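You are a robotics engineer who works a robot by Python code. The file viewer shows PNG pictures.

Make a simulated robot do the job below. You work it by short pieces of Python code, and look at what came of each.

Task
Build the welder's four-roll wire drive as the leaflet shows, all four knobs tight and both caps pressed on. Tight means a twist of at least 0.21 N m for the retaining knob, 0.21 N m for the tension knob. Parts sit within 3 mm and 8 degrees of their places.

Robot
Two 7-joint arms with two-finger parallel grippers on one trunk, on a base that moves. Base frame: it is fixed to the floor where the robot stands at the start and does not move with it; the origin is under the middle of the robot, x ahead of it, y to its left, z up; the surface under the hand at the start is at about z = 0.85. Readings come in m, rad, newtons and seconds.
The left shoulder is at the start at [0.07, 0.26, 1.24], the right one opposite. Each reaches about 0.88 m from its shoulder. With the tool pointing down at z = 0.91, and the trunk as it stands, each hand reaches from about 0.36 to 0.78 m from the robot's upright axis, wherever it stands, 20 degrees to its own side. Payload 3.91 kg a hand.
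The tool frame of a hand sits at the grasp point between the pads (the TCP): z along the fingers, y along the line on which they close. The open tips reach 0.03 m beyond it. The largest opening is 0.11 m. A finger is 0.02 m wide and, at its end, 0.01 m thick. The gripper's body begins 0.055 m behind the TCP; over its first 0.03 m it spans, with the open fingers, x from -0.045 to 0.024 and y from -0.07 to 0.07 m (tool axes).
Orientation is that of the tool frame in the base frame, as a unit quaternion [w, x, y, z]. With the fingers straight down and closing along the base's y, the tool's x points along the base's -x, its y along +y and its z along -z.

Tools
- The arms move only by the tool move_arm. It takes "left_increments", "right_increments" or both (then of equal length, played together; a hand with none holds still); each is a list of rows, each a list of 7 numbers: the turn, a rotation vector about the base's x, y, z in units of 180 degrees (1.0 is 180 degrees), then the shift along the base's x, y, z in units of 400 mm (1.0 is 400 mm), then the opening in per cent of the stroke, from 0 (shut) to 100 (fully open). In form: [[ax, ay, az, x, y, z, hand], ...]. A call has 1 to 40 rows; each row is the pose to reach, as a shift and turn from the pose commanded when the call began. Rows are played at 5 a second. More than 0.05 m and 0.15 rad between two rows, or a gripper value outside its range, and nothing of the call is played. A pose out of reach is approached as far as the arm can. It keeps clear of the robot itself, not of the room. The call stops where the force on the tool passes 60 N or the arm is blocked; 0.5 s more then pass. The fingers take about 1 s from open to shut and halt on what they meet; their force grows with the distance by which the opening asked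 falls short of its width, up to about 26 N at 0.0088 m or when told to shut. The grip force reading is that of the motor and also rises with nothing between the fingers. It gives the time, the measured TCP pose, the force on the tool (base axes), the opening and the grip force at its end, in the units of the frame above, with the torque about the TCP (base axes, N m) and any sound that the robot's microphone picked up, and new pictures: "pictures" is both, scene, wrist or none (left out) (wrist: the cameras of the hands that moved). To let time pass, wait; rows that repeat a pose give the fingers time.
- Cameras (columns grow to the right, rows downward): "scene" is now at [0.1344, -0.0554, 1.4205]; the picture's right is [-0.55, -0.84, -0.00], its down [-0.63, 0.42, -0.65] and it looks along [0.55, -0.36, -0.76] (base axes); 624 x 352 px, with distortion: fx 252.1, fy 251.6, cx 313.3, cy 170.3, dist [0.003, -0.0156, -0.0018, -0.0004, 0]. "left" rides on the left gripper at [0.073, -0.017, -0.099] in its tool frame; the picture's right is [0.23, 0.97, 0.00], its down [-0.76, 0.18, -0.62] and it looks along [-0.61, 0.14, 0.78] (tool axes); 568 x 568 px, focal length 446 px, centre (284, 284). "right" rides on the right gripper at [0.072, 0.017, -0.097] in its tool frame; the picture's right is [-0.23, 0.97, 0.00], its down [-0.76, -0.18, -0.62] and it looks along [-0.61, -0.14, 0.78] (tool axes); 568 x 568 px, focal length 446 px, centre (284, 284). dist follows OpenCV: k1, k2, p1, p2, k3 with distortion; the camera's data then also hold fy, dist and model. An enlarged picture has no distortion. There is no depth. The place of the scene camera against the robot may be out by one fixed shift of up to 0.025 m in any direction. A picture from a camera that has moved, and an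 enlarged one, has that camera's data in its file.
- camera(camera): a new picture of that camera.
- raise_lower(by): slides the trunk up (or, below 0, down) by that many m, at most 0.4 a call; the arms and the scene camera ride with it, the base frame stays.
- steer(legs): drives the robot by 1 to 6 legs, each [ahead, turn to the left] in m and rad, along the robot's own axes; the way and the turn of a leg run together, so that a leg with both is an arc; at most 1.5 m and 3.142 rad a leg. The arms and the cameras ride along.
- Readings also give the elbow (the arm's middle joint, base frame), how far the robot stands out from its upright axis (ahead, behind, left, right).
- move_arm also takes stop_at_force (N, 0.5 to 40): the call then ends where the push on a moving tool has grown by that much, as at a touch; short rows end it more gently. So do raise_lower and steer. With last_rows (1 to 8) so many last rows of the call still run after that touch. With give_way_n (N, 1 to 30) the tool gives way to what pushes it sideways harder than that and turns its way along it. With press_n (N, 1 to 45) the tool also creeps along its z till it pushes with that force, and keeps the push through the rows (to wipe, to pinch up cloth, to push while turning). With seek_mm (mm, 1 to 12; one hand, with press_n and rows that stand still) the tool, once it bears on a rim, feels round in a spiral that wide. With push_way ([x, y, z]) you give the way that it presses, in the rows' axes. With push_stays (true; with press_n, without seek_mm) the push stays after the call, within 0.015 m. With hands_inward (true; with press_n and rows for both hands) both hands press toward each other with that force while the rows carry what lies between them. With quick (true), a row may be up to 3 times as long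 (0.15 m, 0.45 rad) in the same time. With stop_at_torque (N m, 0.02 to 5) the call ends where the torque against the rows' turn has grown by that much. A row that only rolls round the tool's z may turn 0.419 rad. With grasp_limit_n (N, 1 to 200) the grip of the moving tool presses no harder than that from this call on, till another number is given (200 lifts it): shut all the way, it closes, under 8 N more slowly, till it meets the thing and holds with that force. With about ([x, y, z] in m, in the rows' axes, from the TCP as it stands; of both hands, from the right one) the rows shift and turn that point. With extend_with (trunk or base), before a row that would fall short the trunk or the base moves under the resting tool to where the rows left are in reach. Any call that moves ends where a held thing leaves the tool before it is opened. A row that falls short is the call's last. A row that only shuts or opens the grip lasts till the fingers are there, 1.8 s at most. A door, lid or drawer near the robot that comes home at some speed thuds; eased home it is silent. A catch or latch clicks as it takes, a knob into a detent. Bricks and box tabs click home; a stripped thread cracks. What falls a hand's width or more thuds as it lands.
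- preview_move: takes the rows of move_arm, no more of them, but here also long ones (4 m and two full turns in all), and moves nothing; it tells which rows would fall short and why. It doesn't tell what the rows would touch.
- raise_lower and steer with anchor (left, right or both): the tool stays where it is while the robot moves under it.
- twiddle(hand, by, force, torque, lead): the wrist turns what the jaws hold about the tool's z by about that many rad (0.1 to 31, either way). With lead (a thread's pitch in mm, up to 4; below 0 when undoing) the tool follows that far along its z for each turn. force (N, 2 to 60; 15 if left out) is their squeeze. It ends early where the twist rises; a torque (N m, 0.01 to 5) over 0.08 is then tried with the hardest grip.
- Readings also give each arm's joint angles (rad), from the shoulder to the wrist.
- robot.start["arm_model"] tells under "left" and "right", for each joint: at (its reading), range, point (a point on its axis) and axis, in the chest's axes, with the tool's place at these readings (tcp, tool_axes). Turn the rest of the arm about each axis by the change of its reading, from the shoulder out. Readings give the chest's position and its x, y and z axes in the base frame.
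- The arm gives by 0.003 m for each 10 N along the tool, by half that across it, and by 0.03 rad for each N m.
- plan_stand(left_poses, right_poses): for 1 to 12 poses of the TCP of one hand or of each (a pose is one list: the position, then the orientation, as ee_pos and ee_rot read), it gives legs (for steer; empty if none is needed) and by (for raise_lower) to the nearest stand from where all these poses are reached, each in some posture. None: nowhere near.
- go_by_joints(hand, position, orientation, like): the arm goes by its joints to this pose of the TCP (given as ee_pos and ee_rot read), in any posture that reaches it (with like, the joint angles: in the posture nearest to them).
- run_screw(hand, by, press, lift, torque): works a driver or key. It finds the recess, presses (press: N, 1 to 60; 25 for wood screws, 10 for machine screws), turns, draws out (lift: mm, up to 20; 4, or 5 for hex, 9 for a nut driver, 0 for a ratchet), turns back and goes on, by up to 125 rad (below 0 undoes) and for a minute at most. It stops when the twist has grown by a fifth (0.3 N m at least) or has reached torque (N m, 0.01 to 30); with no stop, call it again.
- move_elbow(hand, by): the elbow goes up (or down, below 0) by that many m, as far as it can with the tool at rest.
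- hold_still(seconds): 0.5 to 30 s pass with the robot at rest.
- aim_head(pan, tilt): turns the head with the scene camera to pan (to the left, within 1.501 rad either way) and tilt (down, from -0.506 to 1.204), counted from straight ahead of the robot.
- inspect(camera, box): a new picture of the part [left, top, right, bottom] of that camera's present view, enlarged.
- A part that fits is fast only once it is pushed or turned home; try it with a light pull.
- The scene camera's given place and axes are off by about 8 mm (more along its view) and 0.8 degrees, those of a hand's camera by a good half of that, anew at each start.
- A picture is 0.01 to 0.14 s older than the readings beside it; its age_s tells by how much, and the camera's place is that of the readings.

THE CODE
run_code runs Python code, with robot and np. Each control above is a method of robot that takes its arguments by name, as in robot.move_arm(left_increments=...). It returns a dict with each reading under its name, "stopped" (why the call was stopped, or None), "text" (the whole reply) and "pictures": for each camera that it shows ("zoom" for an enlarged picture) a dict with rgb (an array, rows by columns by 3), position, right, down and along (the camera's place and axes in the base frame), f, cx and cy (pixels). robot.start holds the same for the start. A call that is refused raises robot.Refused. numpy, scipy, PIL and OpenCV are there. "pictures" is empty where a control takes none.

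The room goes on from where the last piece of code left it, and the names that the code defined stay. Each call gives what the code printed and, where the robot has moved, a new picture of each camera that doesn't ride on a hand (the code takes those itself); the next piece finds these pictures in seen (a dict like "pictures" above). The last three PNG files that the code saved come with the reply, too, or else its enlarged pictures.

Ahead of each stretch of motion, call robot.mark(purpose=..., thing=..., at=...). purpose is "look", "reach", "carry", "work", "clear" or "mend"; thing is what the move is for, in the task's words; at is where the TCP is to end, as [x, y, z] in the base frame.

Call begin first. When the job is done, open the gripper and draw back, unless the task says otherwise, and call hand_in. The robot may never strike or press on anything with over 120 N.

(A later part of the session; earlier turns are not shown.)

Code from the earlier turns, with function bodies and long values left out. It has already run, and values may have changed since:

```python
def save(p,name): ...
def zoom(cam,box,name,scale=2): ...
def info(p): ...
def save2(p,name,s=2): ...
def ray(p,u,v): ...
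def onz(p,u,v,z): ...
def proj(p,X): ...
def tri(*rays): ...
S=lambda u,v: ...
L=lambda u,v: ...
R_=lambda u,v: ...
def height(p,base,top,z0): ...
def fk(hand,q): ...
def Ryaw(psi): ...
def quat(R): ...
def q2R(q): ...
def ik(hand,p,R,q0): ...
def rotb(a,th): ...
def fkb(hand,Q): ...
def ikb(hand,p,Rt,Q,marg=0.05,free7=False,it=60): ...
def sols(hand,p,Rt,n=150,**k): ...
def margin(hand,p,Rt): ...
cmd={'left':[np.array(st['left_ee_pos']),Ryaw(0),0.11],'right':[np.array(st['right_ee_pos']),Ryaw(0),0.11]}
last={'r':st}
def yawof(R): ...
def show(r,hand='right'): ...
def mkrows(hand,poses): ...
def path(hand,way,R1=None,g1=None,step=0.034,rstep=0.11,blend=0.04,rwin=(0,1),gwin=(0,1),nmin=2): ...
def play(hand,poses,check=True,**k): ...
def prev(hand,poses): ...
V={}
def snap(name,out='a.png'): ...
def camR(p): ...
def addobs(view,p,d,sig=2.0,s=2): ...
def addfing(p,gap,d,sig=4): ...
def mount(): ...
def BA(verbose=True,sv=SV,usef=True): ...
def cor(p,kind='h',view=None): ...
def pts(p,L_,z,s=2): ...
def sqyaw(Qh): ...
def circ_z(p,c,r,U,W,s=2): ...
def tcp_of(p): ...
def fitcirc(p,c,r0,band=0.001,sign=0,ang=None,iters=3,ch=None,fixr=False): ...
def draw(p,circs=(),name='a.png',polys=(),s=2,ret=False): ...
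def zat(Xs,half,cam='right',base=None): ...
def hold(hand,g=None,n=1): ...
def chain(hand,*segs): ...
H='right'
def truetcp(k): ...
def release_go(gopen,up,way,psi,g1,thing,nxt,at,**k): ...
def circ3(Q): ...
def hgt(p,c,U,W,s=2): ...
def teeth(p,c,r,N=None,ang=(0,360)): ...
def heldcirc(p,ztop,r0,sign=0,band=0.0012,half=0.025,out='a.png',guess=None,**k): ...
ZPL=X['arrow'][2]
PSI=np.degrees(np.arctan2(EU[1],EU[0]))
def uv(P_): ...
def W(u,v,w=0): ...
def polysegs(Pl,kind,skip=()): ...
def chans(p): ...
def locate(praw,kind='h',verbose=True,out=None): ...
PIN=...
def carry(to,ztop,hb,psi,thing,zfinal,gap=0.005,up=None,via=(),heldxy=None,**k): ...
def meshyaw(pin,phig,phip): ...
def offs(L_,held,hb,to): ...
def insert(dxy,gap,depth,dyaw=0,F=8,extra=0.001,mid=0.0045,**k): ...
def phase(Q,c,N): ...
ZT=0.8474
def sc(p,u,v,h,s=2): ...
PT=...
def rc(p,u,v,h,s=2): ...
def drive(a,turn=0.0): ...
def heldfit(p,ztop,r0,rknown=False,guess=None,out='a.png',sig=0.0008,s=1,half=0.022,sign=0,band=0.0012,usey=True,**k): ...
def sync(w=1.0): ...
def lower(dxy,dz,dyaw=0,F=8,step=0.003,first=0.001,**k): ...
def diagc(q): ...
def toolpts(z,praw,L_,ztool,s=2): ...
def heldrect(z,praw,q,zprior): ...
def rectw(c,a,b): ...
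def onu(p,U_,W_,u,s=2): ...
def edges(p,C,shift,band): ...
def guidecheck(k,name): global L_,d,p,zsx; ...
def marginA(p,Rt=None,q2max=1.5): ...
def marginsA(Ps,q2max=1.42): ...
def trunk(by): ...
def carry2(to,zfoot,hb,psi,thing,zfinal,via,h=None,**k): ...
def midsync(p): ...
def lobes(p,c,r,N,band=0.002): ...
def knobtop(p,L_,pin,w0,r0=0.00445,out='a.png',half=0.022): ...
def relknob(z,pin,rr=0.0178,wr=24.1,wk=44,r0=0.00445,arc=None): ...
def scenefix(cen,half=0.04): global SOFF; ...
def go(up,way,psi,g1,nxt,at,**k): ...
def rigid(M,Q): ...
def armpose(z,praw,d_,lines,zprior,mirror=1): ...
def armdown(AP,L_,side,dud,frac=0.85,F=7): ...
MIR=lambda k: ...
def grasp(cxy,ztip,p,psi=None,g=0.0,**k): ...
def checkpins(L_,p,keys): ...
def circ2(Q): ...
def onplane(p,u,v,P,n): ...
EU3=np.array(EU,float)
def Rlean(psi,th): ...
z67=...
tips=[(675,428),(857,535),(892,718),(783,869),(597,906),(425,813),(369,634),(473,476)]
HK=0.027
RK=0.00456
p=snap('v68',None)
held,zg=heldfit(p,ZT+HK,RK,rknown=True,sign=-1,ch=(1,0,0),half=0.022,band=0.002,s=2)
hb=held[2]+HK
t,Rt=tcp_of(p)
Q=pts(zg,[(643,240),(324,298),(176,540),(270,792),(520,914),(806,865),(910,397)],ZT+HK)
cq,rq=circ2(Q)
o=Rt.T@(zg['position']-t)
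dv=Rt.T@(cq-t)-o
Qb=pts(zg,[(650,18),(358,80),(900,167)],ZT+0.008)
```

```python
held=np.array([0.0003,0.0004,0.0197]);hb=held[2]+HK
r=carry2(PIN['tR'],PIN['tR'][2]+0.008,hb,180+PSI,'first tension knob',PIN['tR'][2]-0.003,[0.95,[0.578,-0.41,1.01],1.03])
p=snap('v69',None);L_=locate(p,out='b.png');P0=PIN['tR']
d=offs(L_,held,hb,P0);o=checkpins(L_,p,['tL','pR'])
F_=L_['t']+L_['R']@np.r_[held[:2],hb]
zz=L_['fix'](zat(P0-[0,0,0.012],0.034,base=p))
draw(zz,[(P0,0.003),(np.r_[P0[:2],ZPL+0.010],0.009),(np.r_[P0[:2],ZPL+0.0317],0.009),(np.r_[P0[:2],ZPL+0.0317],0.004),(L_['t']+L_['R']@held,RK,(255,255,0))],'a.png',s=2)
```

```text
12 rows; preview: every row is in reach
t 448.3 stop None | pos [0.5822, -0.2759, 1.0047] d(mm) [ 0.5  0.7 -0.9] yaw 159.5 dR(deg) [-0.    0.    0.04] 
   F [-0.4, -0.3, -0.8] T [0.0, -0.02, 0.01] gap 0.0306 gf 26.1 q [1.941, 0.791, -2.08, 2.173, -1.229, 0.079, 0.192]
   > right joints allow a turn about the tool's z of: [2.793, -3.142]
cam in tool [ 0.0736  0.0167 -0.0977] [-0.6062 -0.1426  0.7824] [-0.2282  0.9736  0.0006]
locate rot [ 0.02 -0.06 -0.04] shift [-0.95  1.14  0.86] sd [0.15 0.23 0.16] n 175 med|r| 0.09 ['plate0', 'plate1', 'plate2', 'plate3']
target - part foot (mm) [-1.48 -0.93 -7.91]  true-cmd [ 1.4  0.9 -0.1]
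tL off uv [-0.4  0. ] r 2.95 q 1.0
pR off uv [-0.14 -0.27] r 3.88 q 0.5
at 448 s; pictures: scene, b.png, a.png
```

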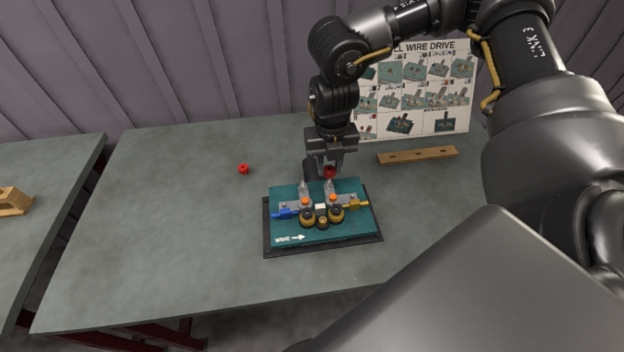

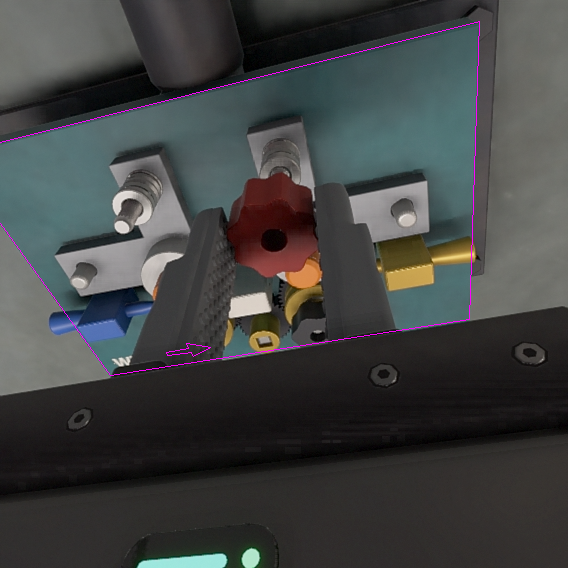

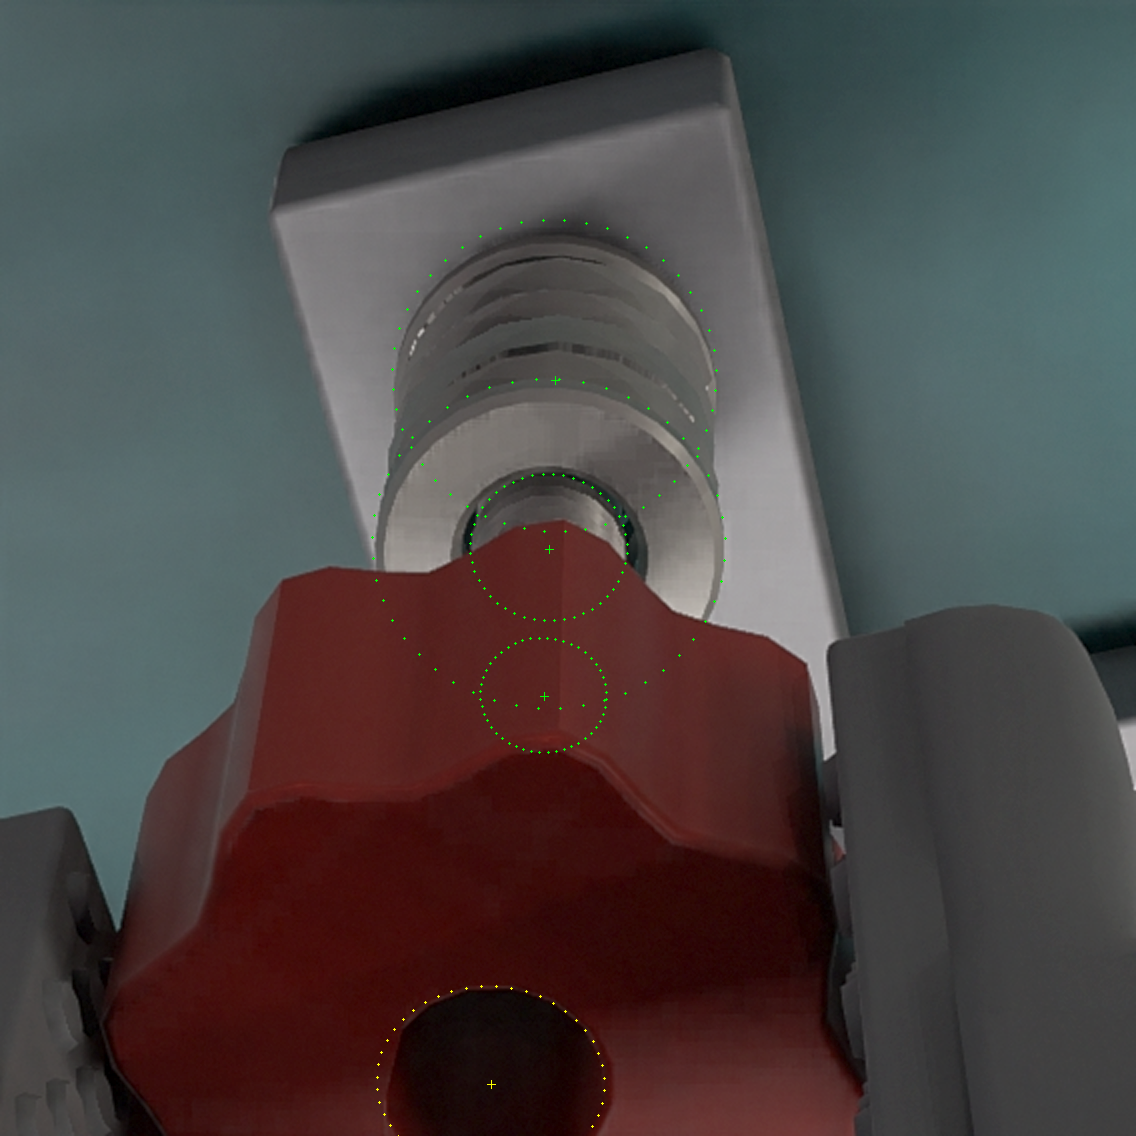

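```python
d2=d-0.0003*EU3
c0,Rc,g=cmd[H];c0=c0.copy()
cx=np.array([d2[0]*0.5,d2[1]*0.9])
r=play(H,[(c0+np.r_[cx,-0.004],Rc,g),(c0+np.r_[cx,-0.0062],Rc,g)])
p=snap('v70',None);L_=locate(p)
d=offs(L_,held,hb,P0);o=checkpins(L_,p,['tL'])
```

```text
t 449.0 stop None | pos [0.5817, -0.2793, 0.9991] d(mm) [ 0.8 -2.  -0.3] yaw 159.5 dR(deg) [-0.    0.    0.04] 
   F [0.9, 0.0, -0.2] T [0.02, 0.0, -0.01] gap 0.0306 gf 26.2 q [1.927, 0.794, -2.084, 2.173, -1.223, 0.063, 0.185]
   > right joints allow a turn about the tool's z of: [2.793, -3.142]
cam in tool [ 0.0718  0.0153 -0.0978] [-0.6066 -0.141   0.7824] [-0.2265  0.974   0.    ]
locate rot [ 0.   -0.09 -0.06] shift [0.1  1.72 0.49] sd [0.2  0.28 0.18] n 152 med|r| 0.08 ['plate1', 'plate2', 'plate3']
target - part foot (mm) [-0.8   0.19 -2.  ]  true-cmd [1.6 0.6 0.2]
tL off uv [-0.39  0.02] r 2.95 q 1.0
at 449 s; pictures: scene, 613_zoom.png
```

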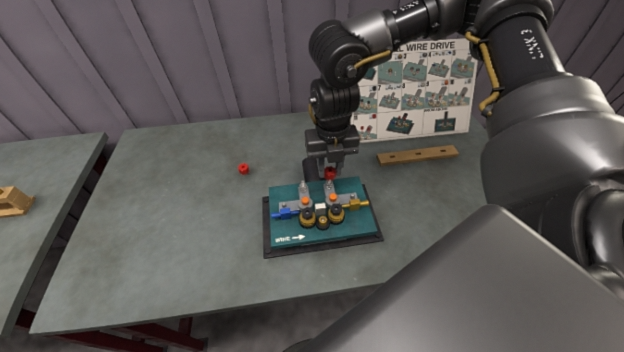

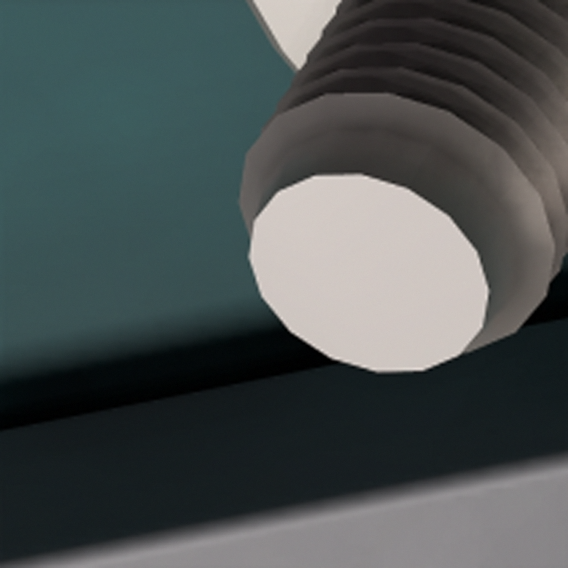

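```python
c0,Rc,g=cmd[H];c0=c0.copy()
zs=[0.001,0.0025,0.004,0.0055,0.007,0.009,0.011,0.013,0.015,0.017,0.019]
r=play(H,[(c0+np.r_[-0.0007,0.0002,-z_],Rc,g) for z_ in zs],stop_at_force=7)
p=snap('v71',None);L_=locate(p)
d=offs(L_,held,hb,P0);o=checkpins(L_,p,['tL'])
zz=L_['fix'](zat(P0+[0,0,0.002],0.034,base=p))
draw(zz,[(P0,0.003),(np.r_[P0[:2],ZPL+0.0317],0.009),(L_['t']+L_['R']@held,RK,(255,255,0))],'a.png',s=2)
```

```text
t 451.6 stop stopped in row 10 (right hand): the force on the tool changed by as much as was asked; the commanded pose now lies on the row's line, as far along as the tool got | pos [0.5809, -0.2772, 0.985] d(mm) [ 0.7 -0.1  4.6] yaw 159.5 dR(deg) [ 0.07 -0.25  0.04] 
   F [1.6, -2.2, 0.1] T [-0.03, 0.01, 0.01] gap 0.0306 gf 26.5 q [1.89, 0.789, -2.089, 2.169, -1.211, 0.023, 0.187]
   > right joints allow a turn about the tool's z of: [2.793, -3.142]
   > stopped in row 10 (right hand): the force on the tool changed by as much as was asked; the commanded pose now lies on the row's line, as far along as the tool got
cam in tool [ 0.0738  0.0157 -0.0986] [-0.6069 -0.1399  0.7824] [-0.2274  0.9738 -0.0023]
locate rot [-0.02 -0.04 -0.04] shift [-1.53  1.31 -0.43] sd [0.2  0.27 0.18] n 131 med|r| 0.07 ['plate1', 'plate2', 'plate3']
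target - part foot (mm) [ 0.05 -0.17 12.21]  true-cmd [0.6 0.8 0.4]
tL off uv [-0.34 -0.02] r 2.96 q 1.0
at 452 s; pictures: scene, a.png
```

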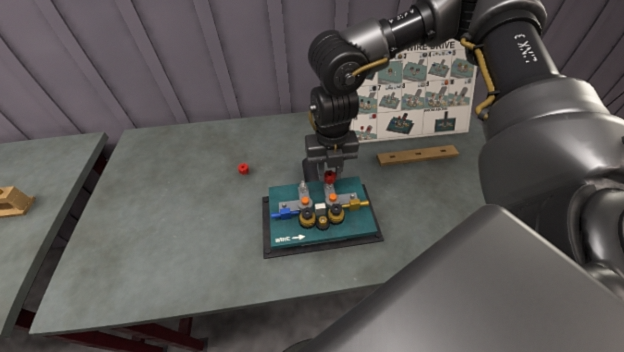

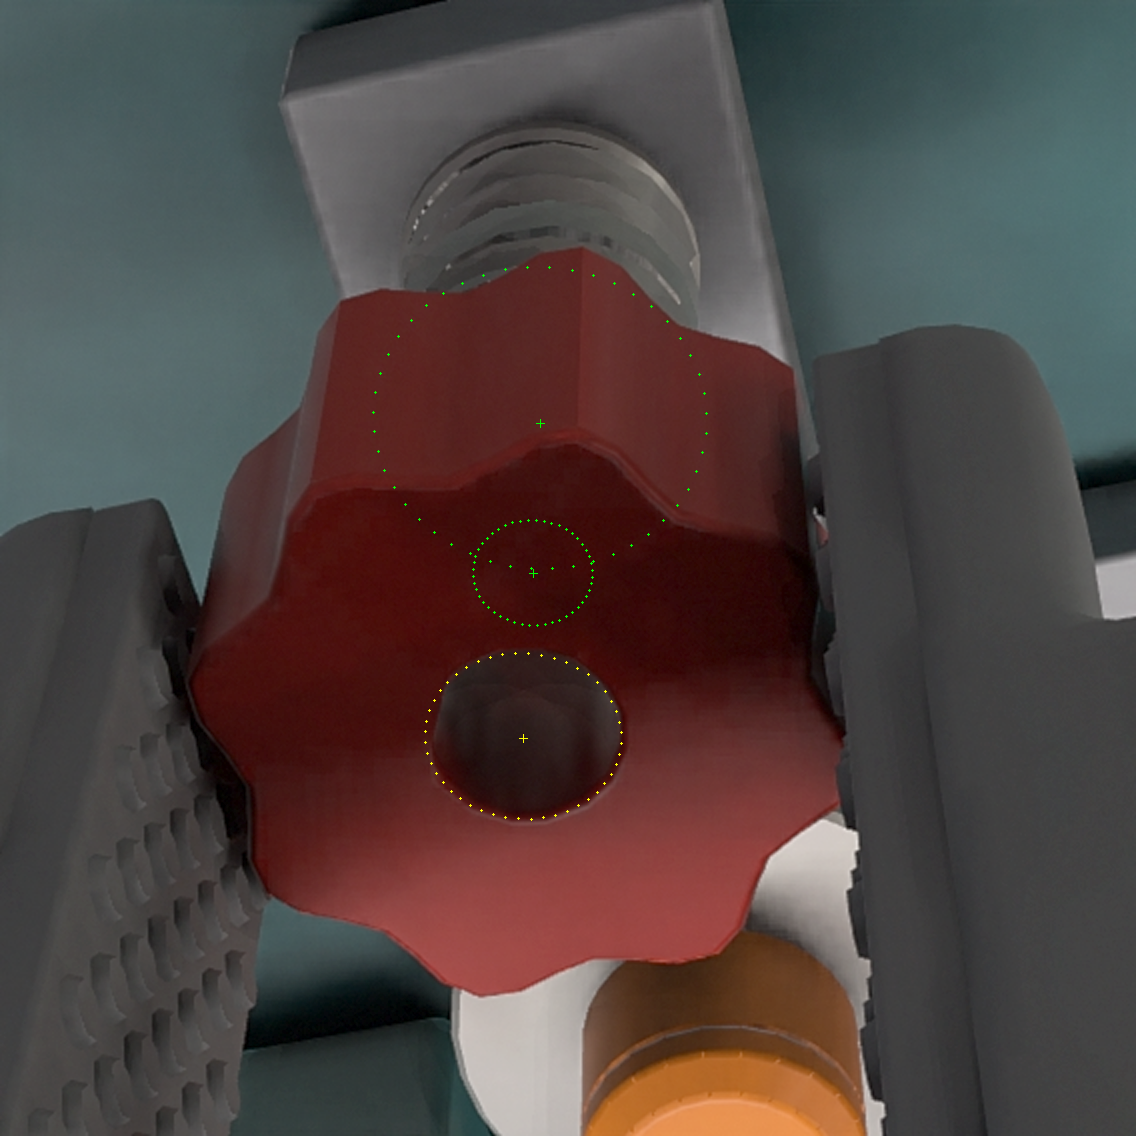

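```python
robot.mark(purpose='work',thing='first tension knob',at=list(map(float,cmd[H][0]-[0,0,0.004])))
r=robot.twiddle(hand='right',by=26,force=20,torque=0.32,lead=0.3)
show(r)
cmd[H][2]=r['right_finger_gap'];sync()
p=snap('v72',None);L_=locate(p,out='b.png')
if L_: Xq=knobtop(p,L_,'tR',59,r0=RK,half=0.03)
```

```text
t 510.4 stop None | pos [0.5808, -0.277, 0.9816] d(mm) [-0.1  0.2 -3.4] yaw 19.5 dR(deg) [   0.24   -0.35 -140.  ] 
   F [0.6, 0.7, -0.7] T [0.02, 0.03, 0.04] gap 0.0476 gf 0.0 q [1.656, 0.843, -1.731, 2.157, -1.461, -0.012, 2.616]
   > fingers rolled: 18.151
   > strokes: 7
cam in tool [ 0.0719  0.0153 -0.0977] [-0.6068 -0.1429  0.7819] [-0.2289  0.9734  0.0004]
locate rot [-0.02 -0.01  0.03] shift [0.81 0.75 0.1 ] sd [0.22 0.29 0.16] n 74 med|r| 0.07 ['plate1', 'plate2', 'plate3']
knob top w by axis 58.4 (miss 0.00), by size 57.4, q 0.87; axis in tool [-0.   0.3 20.4] tips w 45.9
at 510 s; pictures: scene, b.png, a.png
```

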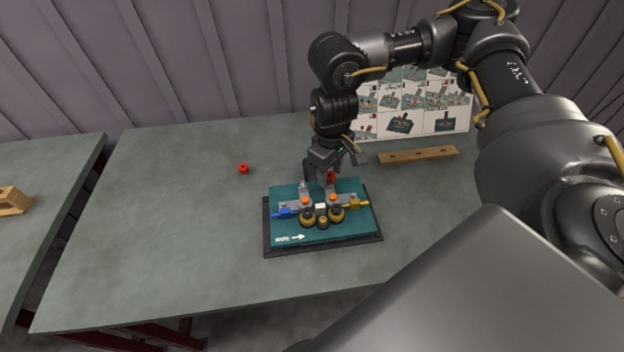

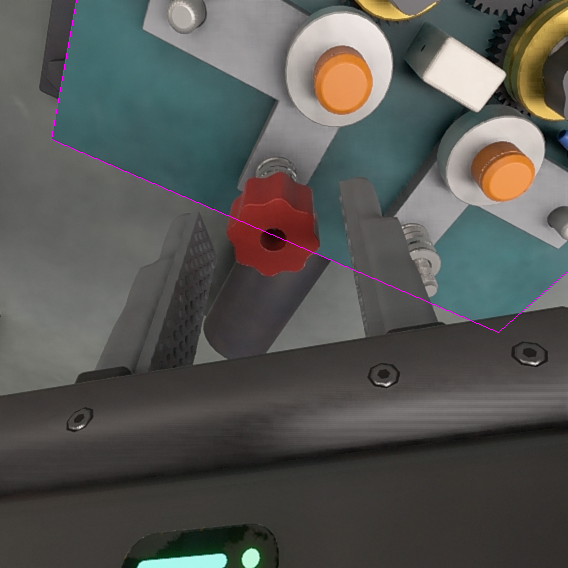

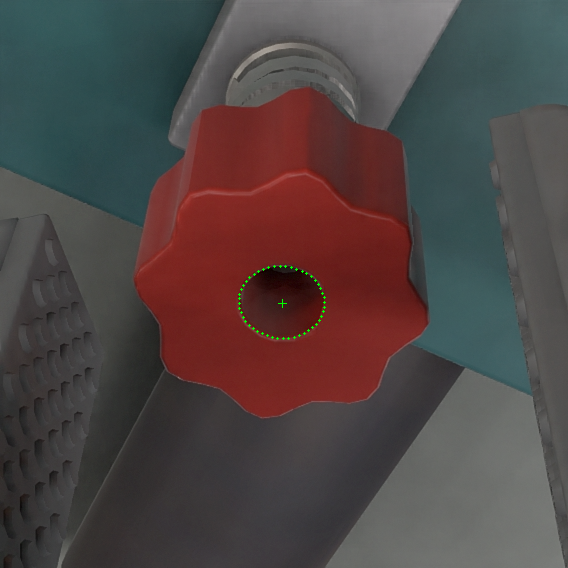

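```python
print(r['stopped'],[k for k in r.keys()])
robot.mark(purpose='work',thing='first tension knob',at=list(map(float,cmd[H][0])))
r=robot.twiddle(hand='right',by=10,force=20,torque=0.32,lead=0.3)
show(r)
cmd[H][2]=r['right_finger_gap'];sync()
p=snap('v73',None);L_=locate(p,out='b.png')
if L_: Xq=knobtop(p,L_,'tR',59,r0=RK,half=0.03)
```

```text
None ['stopped', 'text', 'clock', 'left_ee_pos', 'left_ee_rot', 'left_contact_force', 'left_mean force', 'left_wrist_torque', 'left_finger_gap', 'left_finger_force', 'left_joint angles', 'left_elbow', 'right_ee_pos', 'right_ee_rot', 'right_contact_force', 'right_mean force', 'right_wrist_torque', 'right_finger_gap', 'right_finger_force', 'right_joint angles', 'right_elbow', 'trunk travel left (down, up)', 'robot x, y, heading', 'stands out', 'chest position', 'chest axes', 'head pan, tilt', 'fingers rolled', 'strokes', 'pictures']
t 554.5 stop the twist at the wrist rose to the torque asked for | pos [0.5804, -0.2761, 0.9793] d(mm) [-0.4  0.9 -2.3] yaw 133.7 dR(deg) [ -0.48   0.71 114.28] 
   F [-0.4, 0.4, -0.4] T [-0.02, -0.01, 0.0] gap 0.0472 gf 0.0 q [1.634, 0.841, -1.707, 2.152, -1.48, -0.016, 0.618]
   > fingers rolled: 7.226
   > strokes: 5
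   > stopped: the twist at the wrist rose to the torque asked for
cam in tool [ 0.0726  0.0158 -0.0977] [-0.6071 -0.141   0.782 ] [-0.2258  0.9742  0.0006]
locate rot [ 0.03 -0.1  -0.03] shift [-0.06  0.47  0.57] sd [0.18 0.21 0.17] n 84 med|r| 0.07 ['plate0', 'plate1', 'plate2', 'plate3']
knob top w by axis 57.6 (miss 0.38), by size 61.7, q 0.78; axis in tool [ 1.   0.6 19.3] tips w 44.0
at 555 s; pictures: scene, b.png, a.png
```

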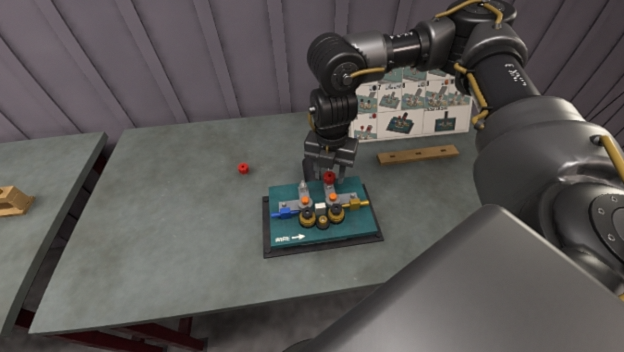

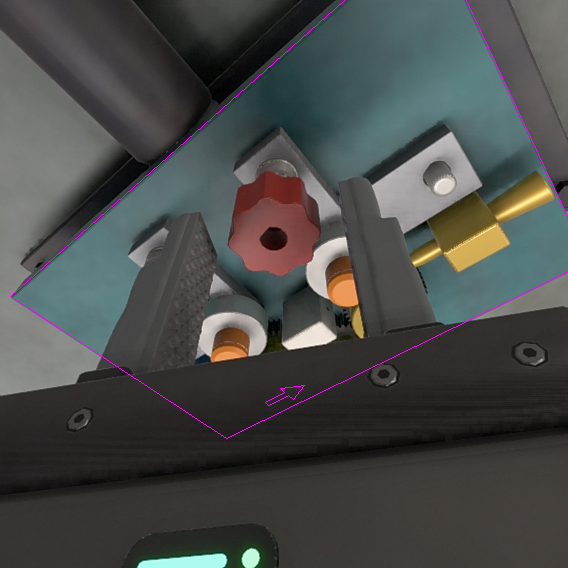

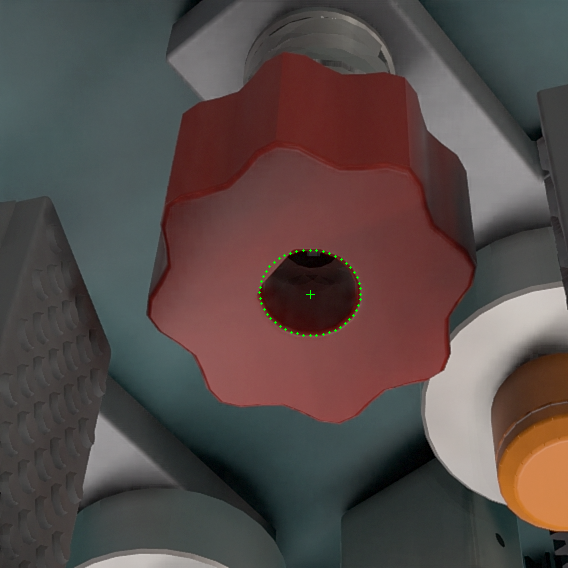

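```python
zr2b=scenefix(PT['red2'],0.035)
g0=onz(zr2b,324,163,ZT+HK);c1,r1,q1=fitcirc(zr2b,g0,RK,band=0.002,sign=-1,ch=(1,0,0));print(g0,c1,r1,q1)
k2=c1.copy();assert np.linalg.norm(k2[:2]-PT['red2'][:2])<0.005
robot.mark(purpose='clear',thing='first tension knob',at=[float(cmd[H][0][0]),float(cmd[H][0][1]),1.025])
hov=np.r_[k2[:2],0.935]
c0=cmd[H][0].copy()
ps=path(H,[np.r_[c0[:2],1.03],np.r_[hov[:2]-[0.02,0.015],1.0],hov],R1=Ryaw(167.2),g1=0.048,step=0.036,blend=0.035,rwin=(0.2,0.85));ps+=[ps[-1]]
rp=prev(H,ps)
if 'every row' in rp['text']:
    robot.mark(purpose='reach',thing='second tension knob',at=[float(k2[0]),float(k2[1]),0.891])
    r=play(H,ps)
    p=snap('v74',None);z74=zat(k2-[0,0,0.008],0.034,base=p);draw(z74,[(k2,0.0045)],'a.png',s=2)
```

```text
scene edges 316 offset [-2.3  2.  -2.4]
[ 0.7947 -0.1066  0.8744] [ 0.7976 -0.1059  0.8744] 0.004482435499721746 0.7888888888888889
14 rows; preview: every row is in reach
t 557.8 stop None | pos [0.7978, -0.1064, 0.9348] d(mm) [ 0.2 -0.5 -0.2] yaw 167.3 dR(deg) [ 0.   -0.    0.06] 
   F [0.2, 0.1, 0.4] T [0.01, 0.0, 0.02] gap 0.0472 gf 0.0 q [1.653, 0.047, -2.169, 0.862, -1.147, 0.438, -0.391]
   > right joints allow a turn about the tool's z of: [3.665, -2.967]
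cam in tool [ 0.0719  0.0151 -0.0984] [-0.606  -0.141   0.7829] [-0.2264  0.974   0.0001]
at 558 s; pictures: scene, a.png
```

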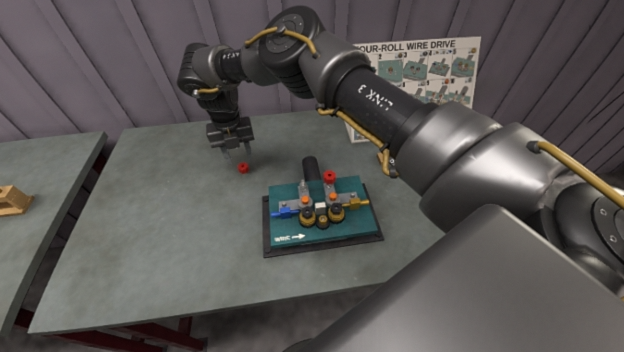

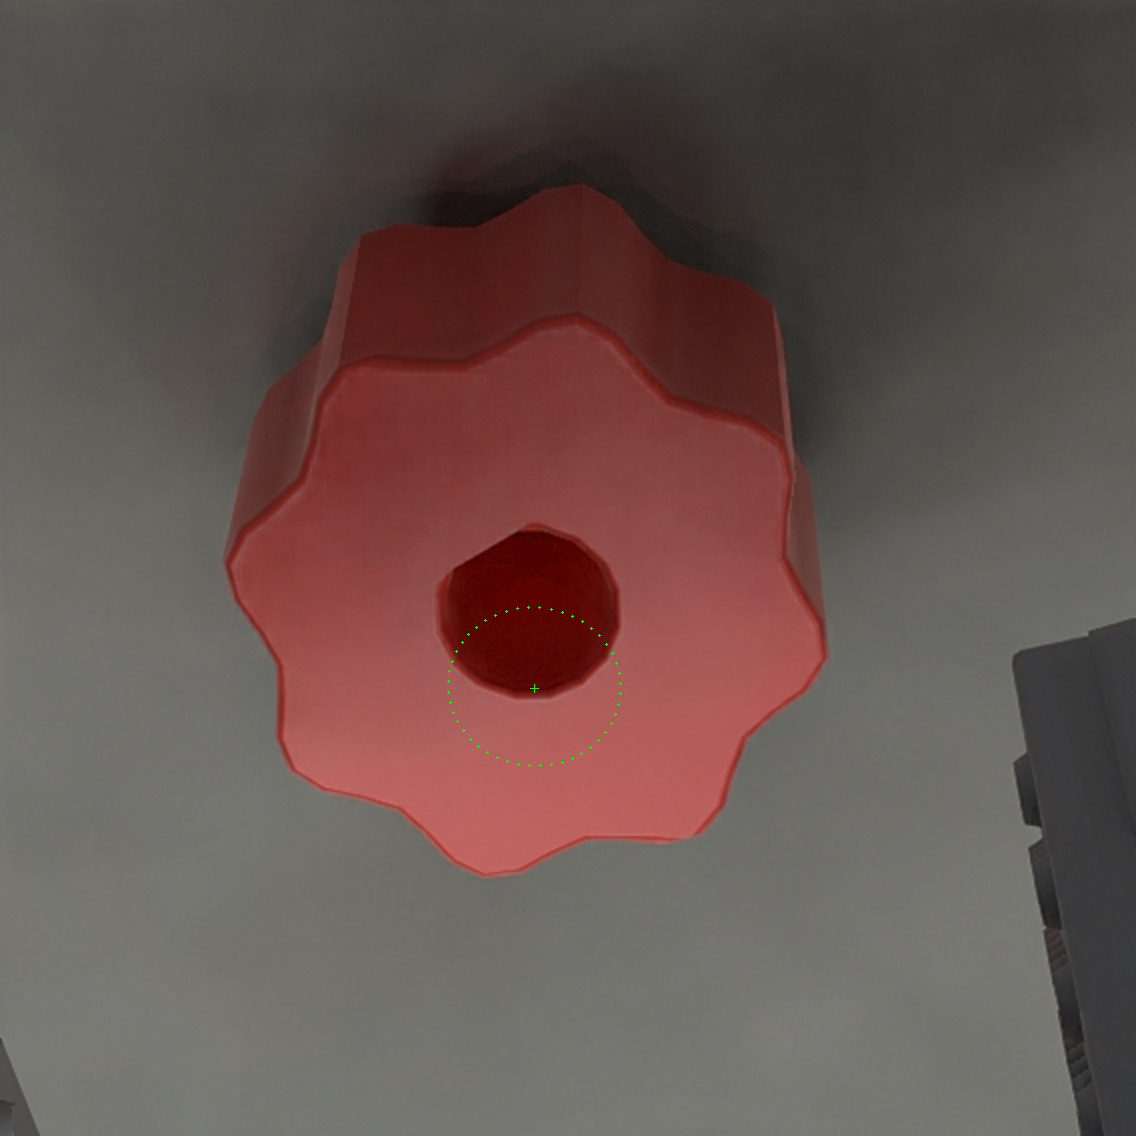

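```python
tips=[(579,314),(786,440),(828,657),(698,837),(484,876),(289,769),(225,563),(343,363)]
Q=pts(z74,tips,ZT+HK);cc=Q.mean(0);rr=np.linalg.norm(Q-cc,axis=1).mean();ph=phase(Q,cc,8);print(cc,rr,ph)
o_=z74['position'];cs=o_+(cc-o_)*0.01551/rr;print('by size',cs)
cg=(cc+cs)/2 if abs(cs[2]-cc[2])<0.004 else cc
psi_=167.2+((ph+22.5-167.2+22.5)%45-22.5);print(psi_)
sync(0.5)
r=grasp(cg,cg[2]-HK+0.011,V['v74']['p'],psi=psi_)
p=snap('v75',None)
held,zg=heldfit(p,ZT+HK,RK,rknown=True,sign=-1,ch=(1,0,0),half=0.022,band=0.002,s=2)
midsync(p)
```

```text
[ 0.8017 -0.1075  0.8744] 0.015720614563172405 9.40897064271496
by size [ 0.8026 -0.108   0.8766]
166.90897064271496
3 rows; preview: every row is in reach
t 559.4 stop None | pos [0.8003, -0.1094, 0.8932] d(mm) [-1.2 -1.   1. ] yaw 166.8 dR(deg) [-0.01 -0.11 -0.12] 
   F [0.9, 0.2, 0.2] T [0.0, -0.01, 0.01] gap 0.0304 gf 26.6 q [1.569, 0.019, -2.208, 0.763, -1.098, 0.443, -0.414]
   > right joints allow a turn about the tool's z of: [4.189, -2.793]
cam in tool [ 0.0727  0.0154 -0.0979] [-0.6083 -0.142   0.7808] [-0.2276  0.9738 -0.0003]
held (mm) [-0.54  0.42 20.34] z by prior/y/r [np.float64(19.0), np.float64(22.7), np.float64(17.6)] r 4.66 q 0.77
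at 559 s; pictures: scene, a.png
```

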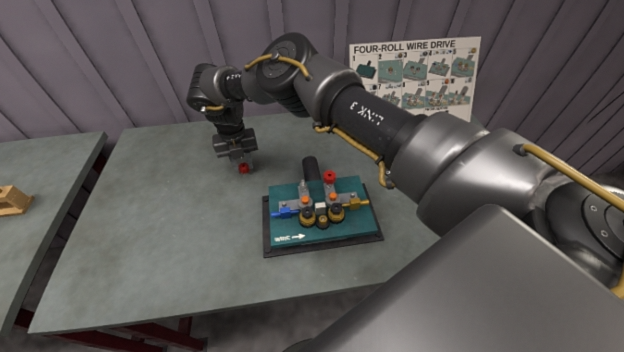

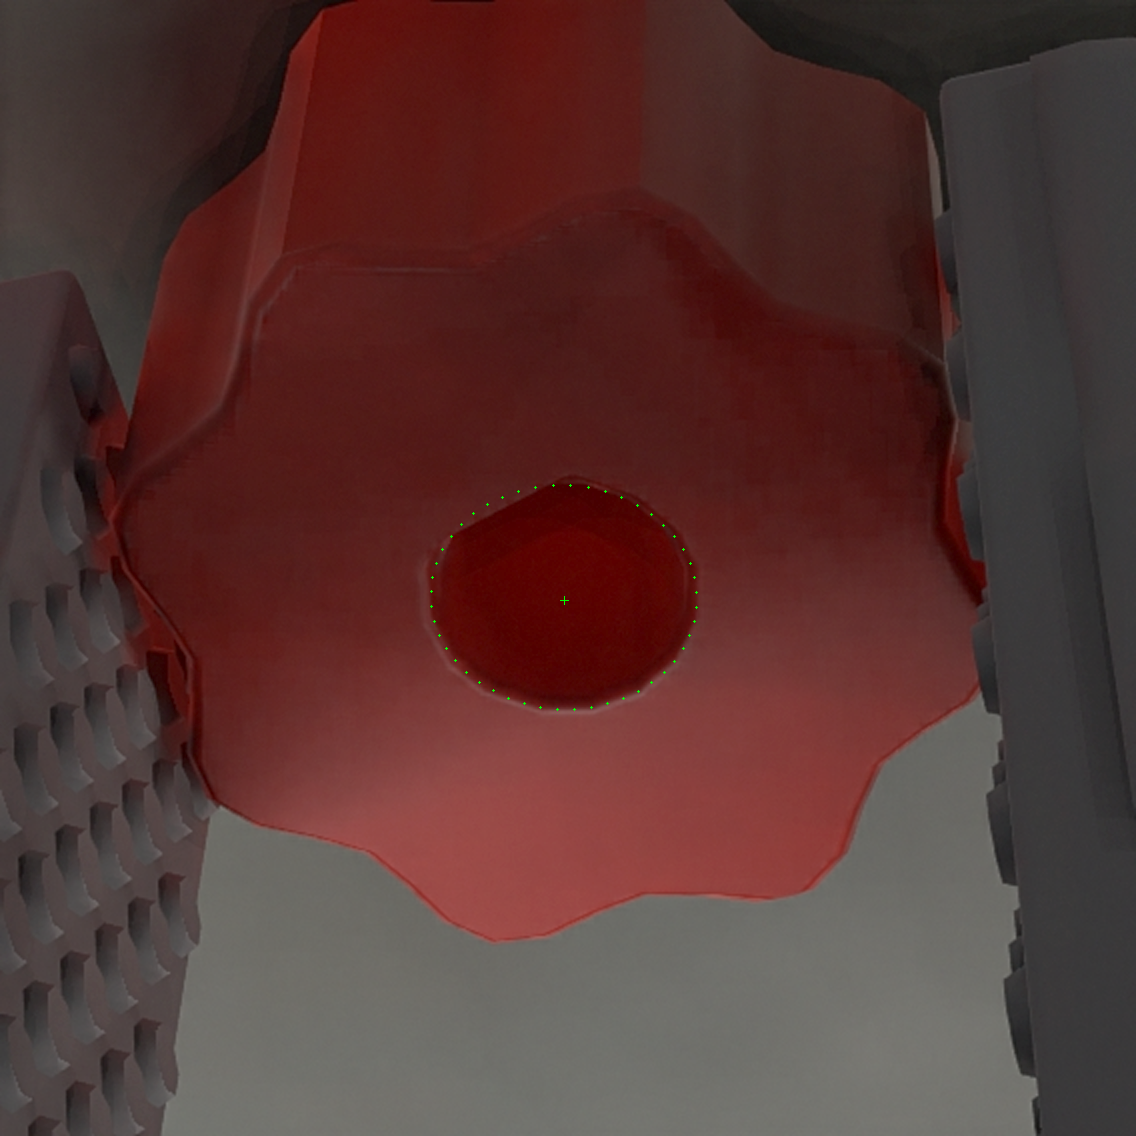

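```python
held=np.array([0.0002,0.0004,0.0196]);hb=held[2]+HK
r=carry2(PIN['tL'],PIN['tL'][2]+0.006,hb,180+PSI,'second tension knob',PIN['tL'][2]-0.012,[0.95,[0.72,-0.15,1.015],1.03])
p=snap('v76',None);L_=locate(p,out='b.png');P0=PIN['tL']
d=offs(L_,held,hb,P0)
zz=L_['fix'](zat(P0-[0,0,0.012],0.034,base=p))
o=zz['position'];a0=np.degrees(np.arctan2(*(o-P0)[[1,0]]))
cs,rs,qs=fitcirc(zz,np.r_[P0[:2],ZPL+0.0317],0.00845,band=0.001,ang=np.arange(a0-95,a0+95,2.),fixr=True);print('spring top',uv(cs)-uv(P0),qs)
draw(zz,[(P0,0.003),(np.r_[P0[:2],ZPL+0.010],0.009),(cs,rs),(np.r_[P0[:2],ZPL+0.0317],0.004),(L_['t']+L_['R']@held,RK,(255,255,0))],'a.png',s=2)
```

```text
13 rows; preview: every row is in reach
t 562.4 stop None | pos [0.6062, -0.2125, 1.0033] d(mm) [ 0.6  0.7 -0.2] yaw 159.5 dR(deg) [-0.15 -0.21  0.04] 
   F [-0.3, 0.1, -0.6] T [0.04, 0.01, -0.03] gap 0.0304 gf 26.1 q [1.894, 0.606, -2.028, 2.068, -1.213, 0.103, 0.283]
   > right joints allow a turn about the tool's z of: [2.618, -3.316]
cam in tool [ 0.0732  0.0162 -0.099 ] [-0.6081 -0.1412  0.7812] [-0.2265  0.974  -0.0003]
locate rot [-0.23 -0.28 -0.04] shift [-1.67  2.14 -0.55] sd [0.2  0.22 0.2 ] n 170 med|r| 0.15 ['arrow', 'plate0', 'plate2', 'plate3']
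target - part foot (mm) [-0.91 -1.65 -6.13]  true-cmd [0.6 1.9 0.1]
spring top [ -0.25   0.29 -16.2 ] 0.8631578947368421
at 562 s; pictures: scene, b.png, a.png
```

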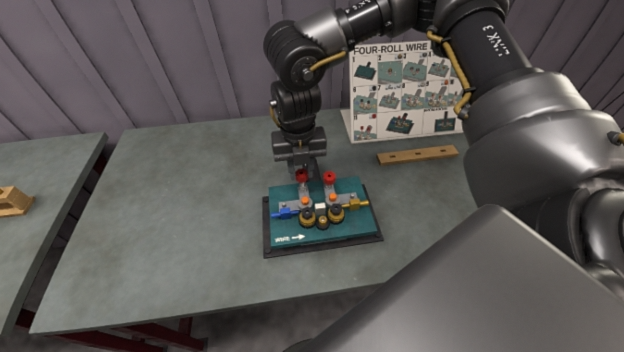

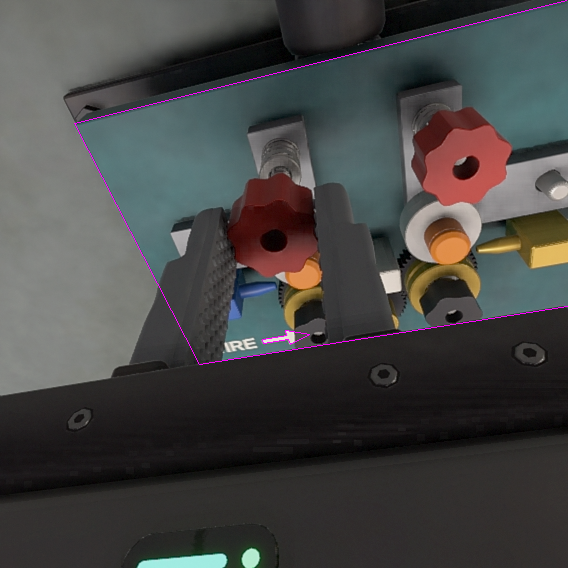

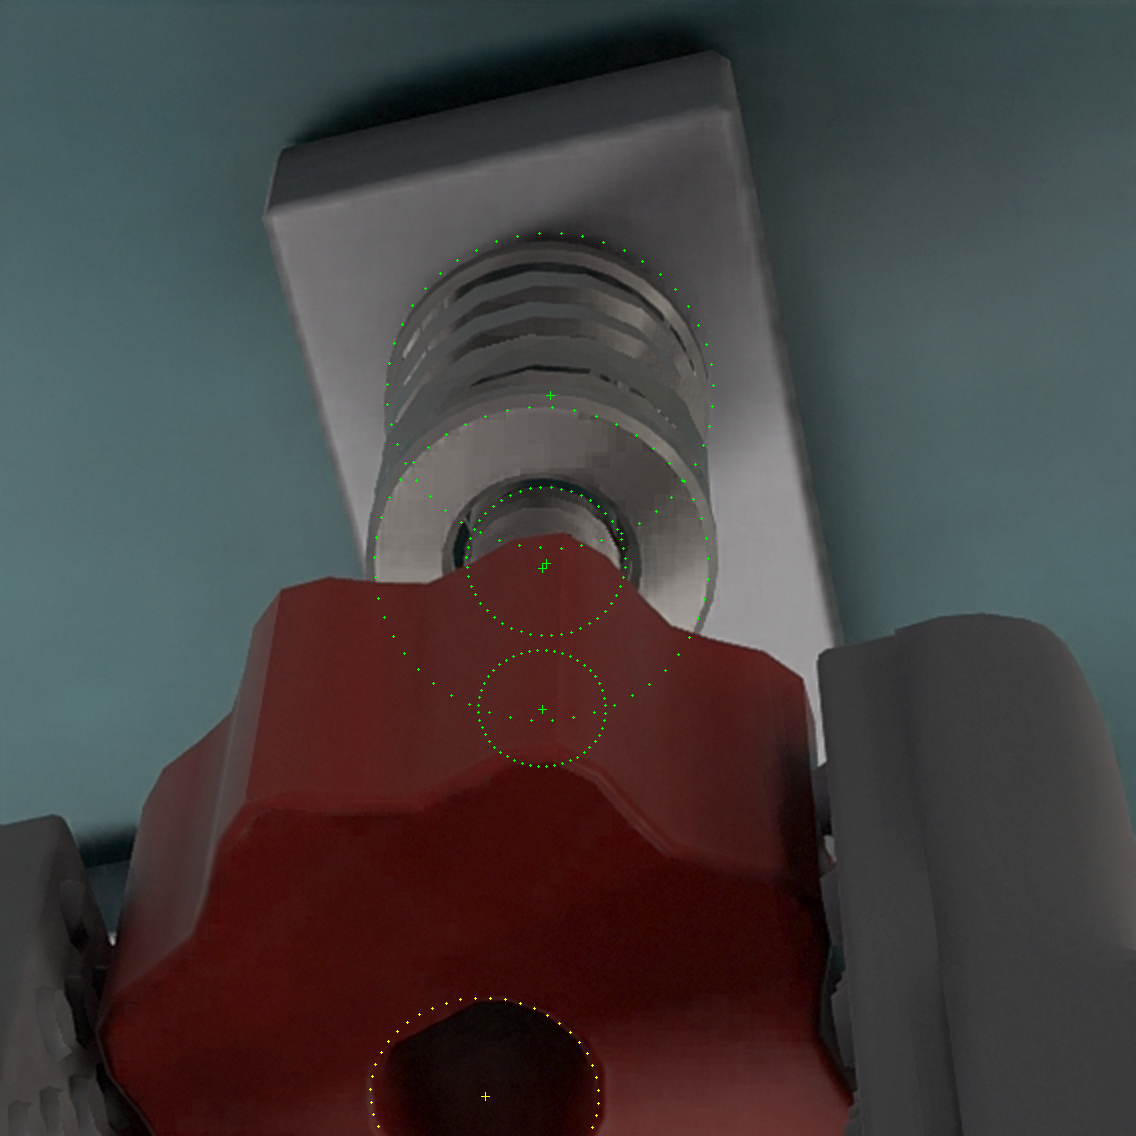

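```python
c0,Rc,g=cmd[H];c0=c0.copy()
cx=np.array([d[0]*0.7,d[1]*0.8])
r=play(H,[(c0+np.r_[cx,-0.0025],Rc,g),(c0+np.r_[cx,-0.0043],Rc,g)])
p=snap('v77',None);L_=locate(p);d=offs(L_,held,hb,P0)
if np.linalg.norm(d[:2])<0.0016:
    c0,Rc,g=cmd[H];c0=c0.copy()
    zs=[0.001,0.0025,0.004,0.0055,0.007,0.009,0.011,0.013,0.015,0.017,0.019]
    r=play(H,[(c0+np.r_[d[:2]*0.6,-z_],Rc,g) for z_ in zs],stop_at_force=7)
    p=snap('v78',None);L_=locate(p);d=offs(L_,held,hb,P0)
zz=L_['fix'](zat(P0+[0,0,0.002],0.034,base=p))
draw(zz,[(P0,0.003),(np.r_[P0[:2],ZPL+0.0317],0.009),(L_['t']+L_['R']@held,RK,(255,255,0))],'a.png',s=2)
```

```text
t 563.2 stop None | pos [0.606, -0.2145, 0.9983] d(mm) [ 1.  -0.  -0.9] yaw 159.5 dR(deg) [-0.15 -0.21  0.04] 
   F [-0.5, -0.2, -0.2] T [0.01, -0.01, 0.03] gap 0.0304 gf 26.2 q [1.885, 0.611, -2.032, 2.07, -1.21, 0.093, 0.278]
   > right joints allow a turn about the tool's z of: [2.618, -3.316]
cam in tool [ 0.0735  0.0154 -0.0979] [-0.6076 -0.1429  0.7813] [-0.228   0.9737  0.0008]
locate rot [-0.01 -0.2   0.  ] shift [-2.08  0.96  0.33] sd [0.19 0.26 0.24] n 139 med|r| 0.12 ['arrow', 'plate2', 'plate3']
target - part foot (mm) [-0.8   0.19 -1.16]  true-cmd [ 1.1  1.2 -0.5]
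t 565.9 stop stopped in row 11 (right hand): the force on the tool changed by as much as was asked; the commanded pose now lies on the row's line, as far along as the tool got | pos [0.6056, -0.214, 0.9858] d(mm) [1.1 0.4 5.6] yaw 159.5 dR(deg) [-0.15 -0.21  0.04] 
   F [-0.3, 0.9, 0.7] T [0.04, -0.02, 0.0] gap 0.0304 gf 26.2 q [1.852, 0.607, -2.037, 2.061, -1.199, 0.061, 0.272]
   > right joints allow a turn about the tool's z of: [2.618, -3.316]
   > stopped in row 11 (right hand): the force on the tool changed by as much as was asked; the commanded pose now lies on the row's line, as far along as the tool got
cam in tool [ 0.0731  0.0164 -0.0969] [-0.6064 -0.1422  0.7823] [-0.2285  0.9736 -0.0004]
locate rot [ 0.01 -0.01 -0.03] shift [-1.07  1.49  0.95] sd [0.22 0.48 0.69] n 98 med|r| 0.05 ['plate2', 'plate3']
target - part foot (mm) [-0.34  0.1  11.59]  true-cmd [0.2 0.9 0.1]
at 566 s; pictures: scene, a.png
```

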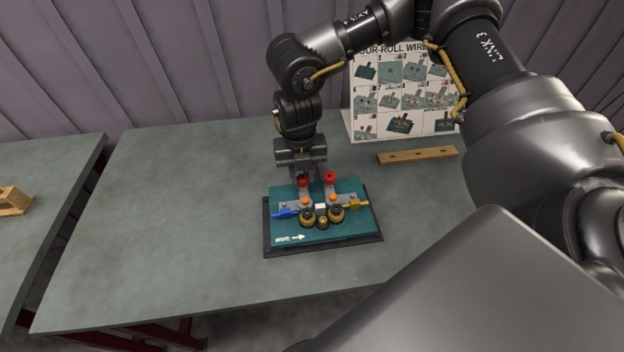

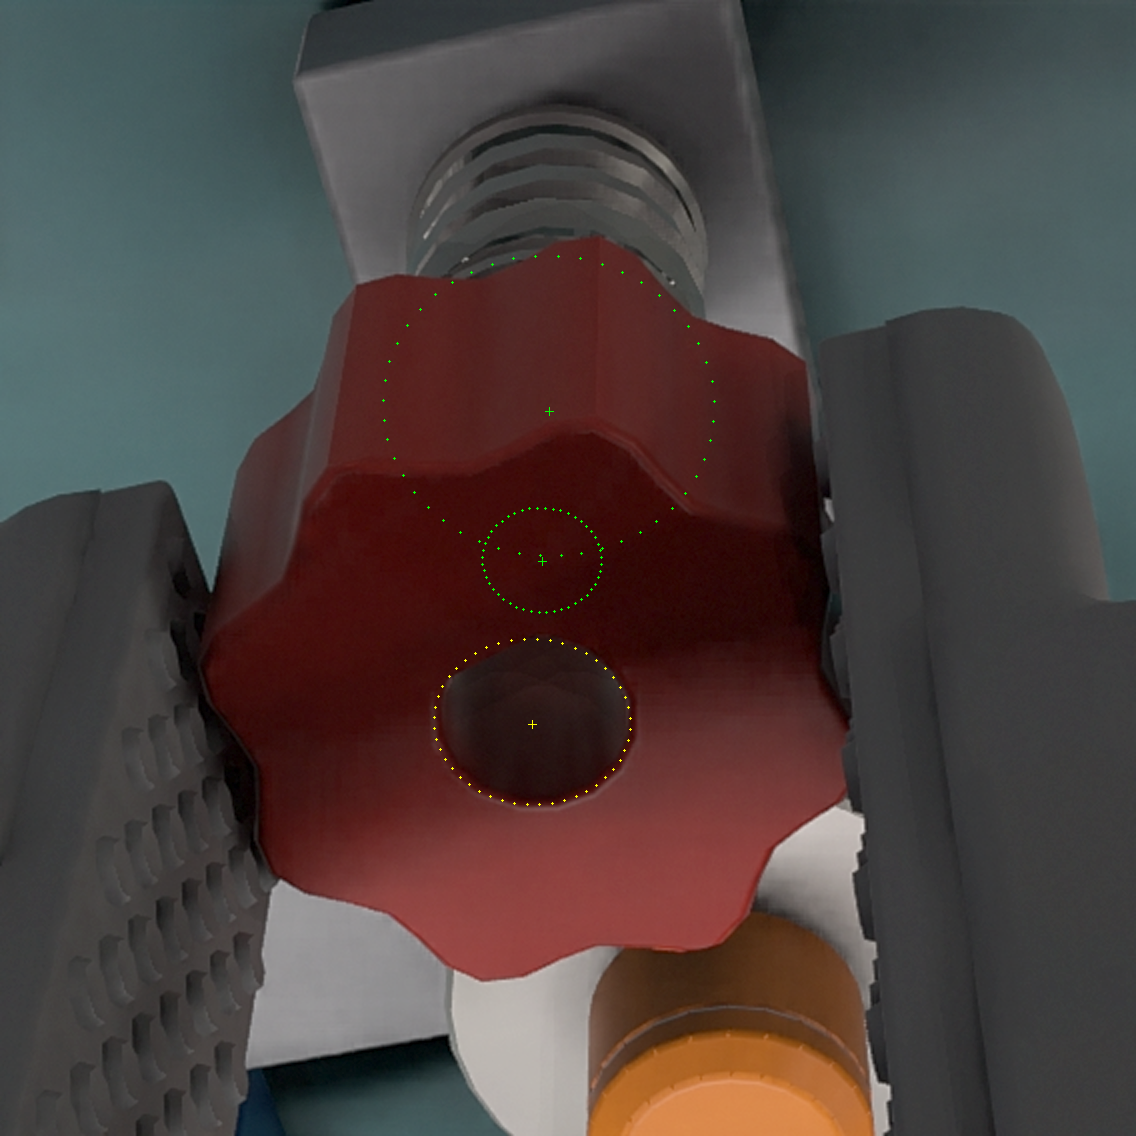

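```python
robot.mark(purpose='work',thing='second tension knob',at=list(map(float,cmd[H][0]-[0,0,0.006])))
r=robot.twiddle(hand='right',by=30,force=20,torque=0.32,lead=0.3)
show(r)
cmd[H][2]=r['right_finger_gap'];sync()
p=snap('v79',None);L_=locate(p,out='b.png')
if L_: Xq=knobtop(p,L_,'tL',59,r0=RK,half=0.03)
```

```text
t 624.9 stop None | pos [0.6044, -0.2138, 0.9816] d(mm) [-1.2  0.2 -4.2] yaw 29.3 dR(deg) [  -0.12    0.17 -130.16] 
   F [0.5, -0.1, -1.1] T [0.02, 0.01, -0.02] gap 0.0478 gf 0.2 q [1.641, 0.656, -1.712, 2.04, -1.459, 0.005, 2.512]
   > fingers rolled: 17.977
   > strokes: 7
cam in tool [ 0.0712  0.0172 -0.0975] [-0.6065 -0.1455  0.7816] [-0.2273  0.9738  0.0049]
locate rot [ 0.02 -0.05 -0.06] shift [ 1.17 -0.5   0.61] sd [0.49 0.39 0.61] n 54 med|r| 0.06 ['plate2', 'plate3']
knob top w by axis 58.2 (miss 0.24), by size 58.0, q 0.69; axis in tool [ 0.1  0.3 20.9] tips w 46.2
at 625 s; pictures: scene, b.png, a.png
```

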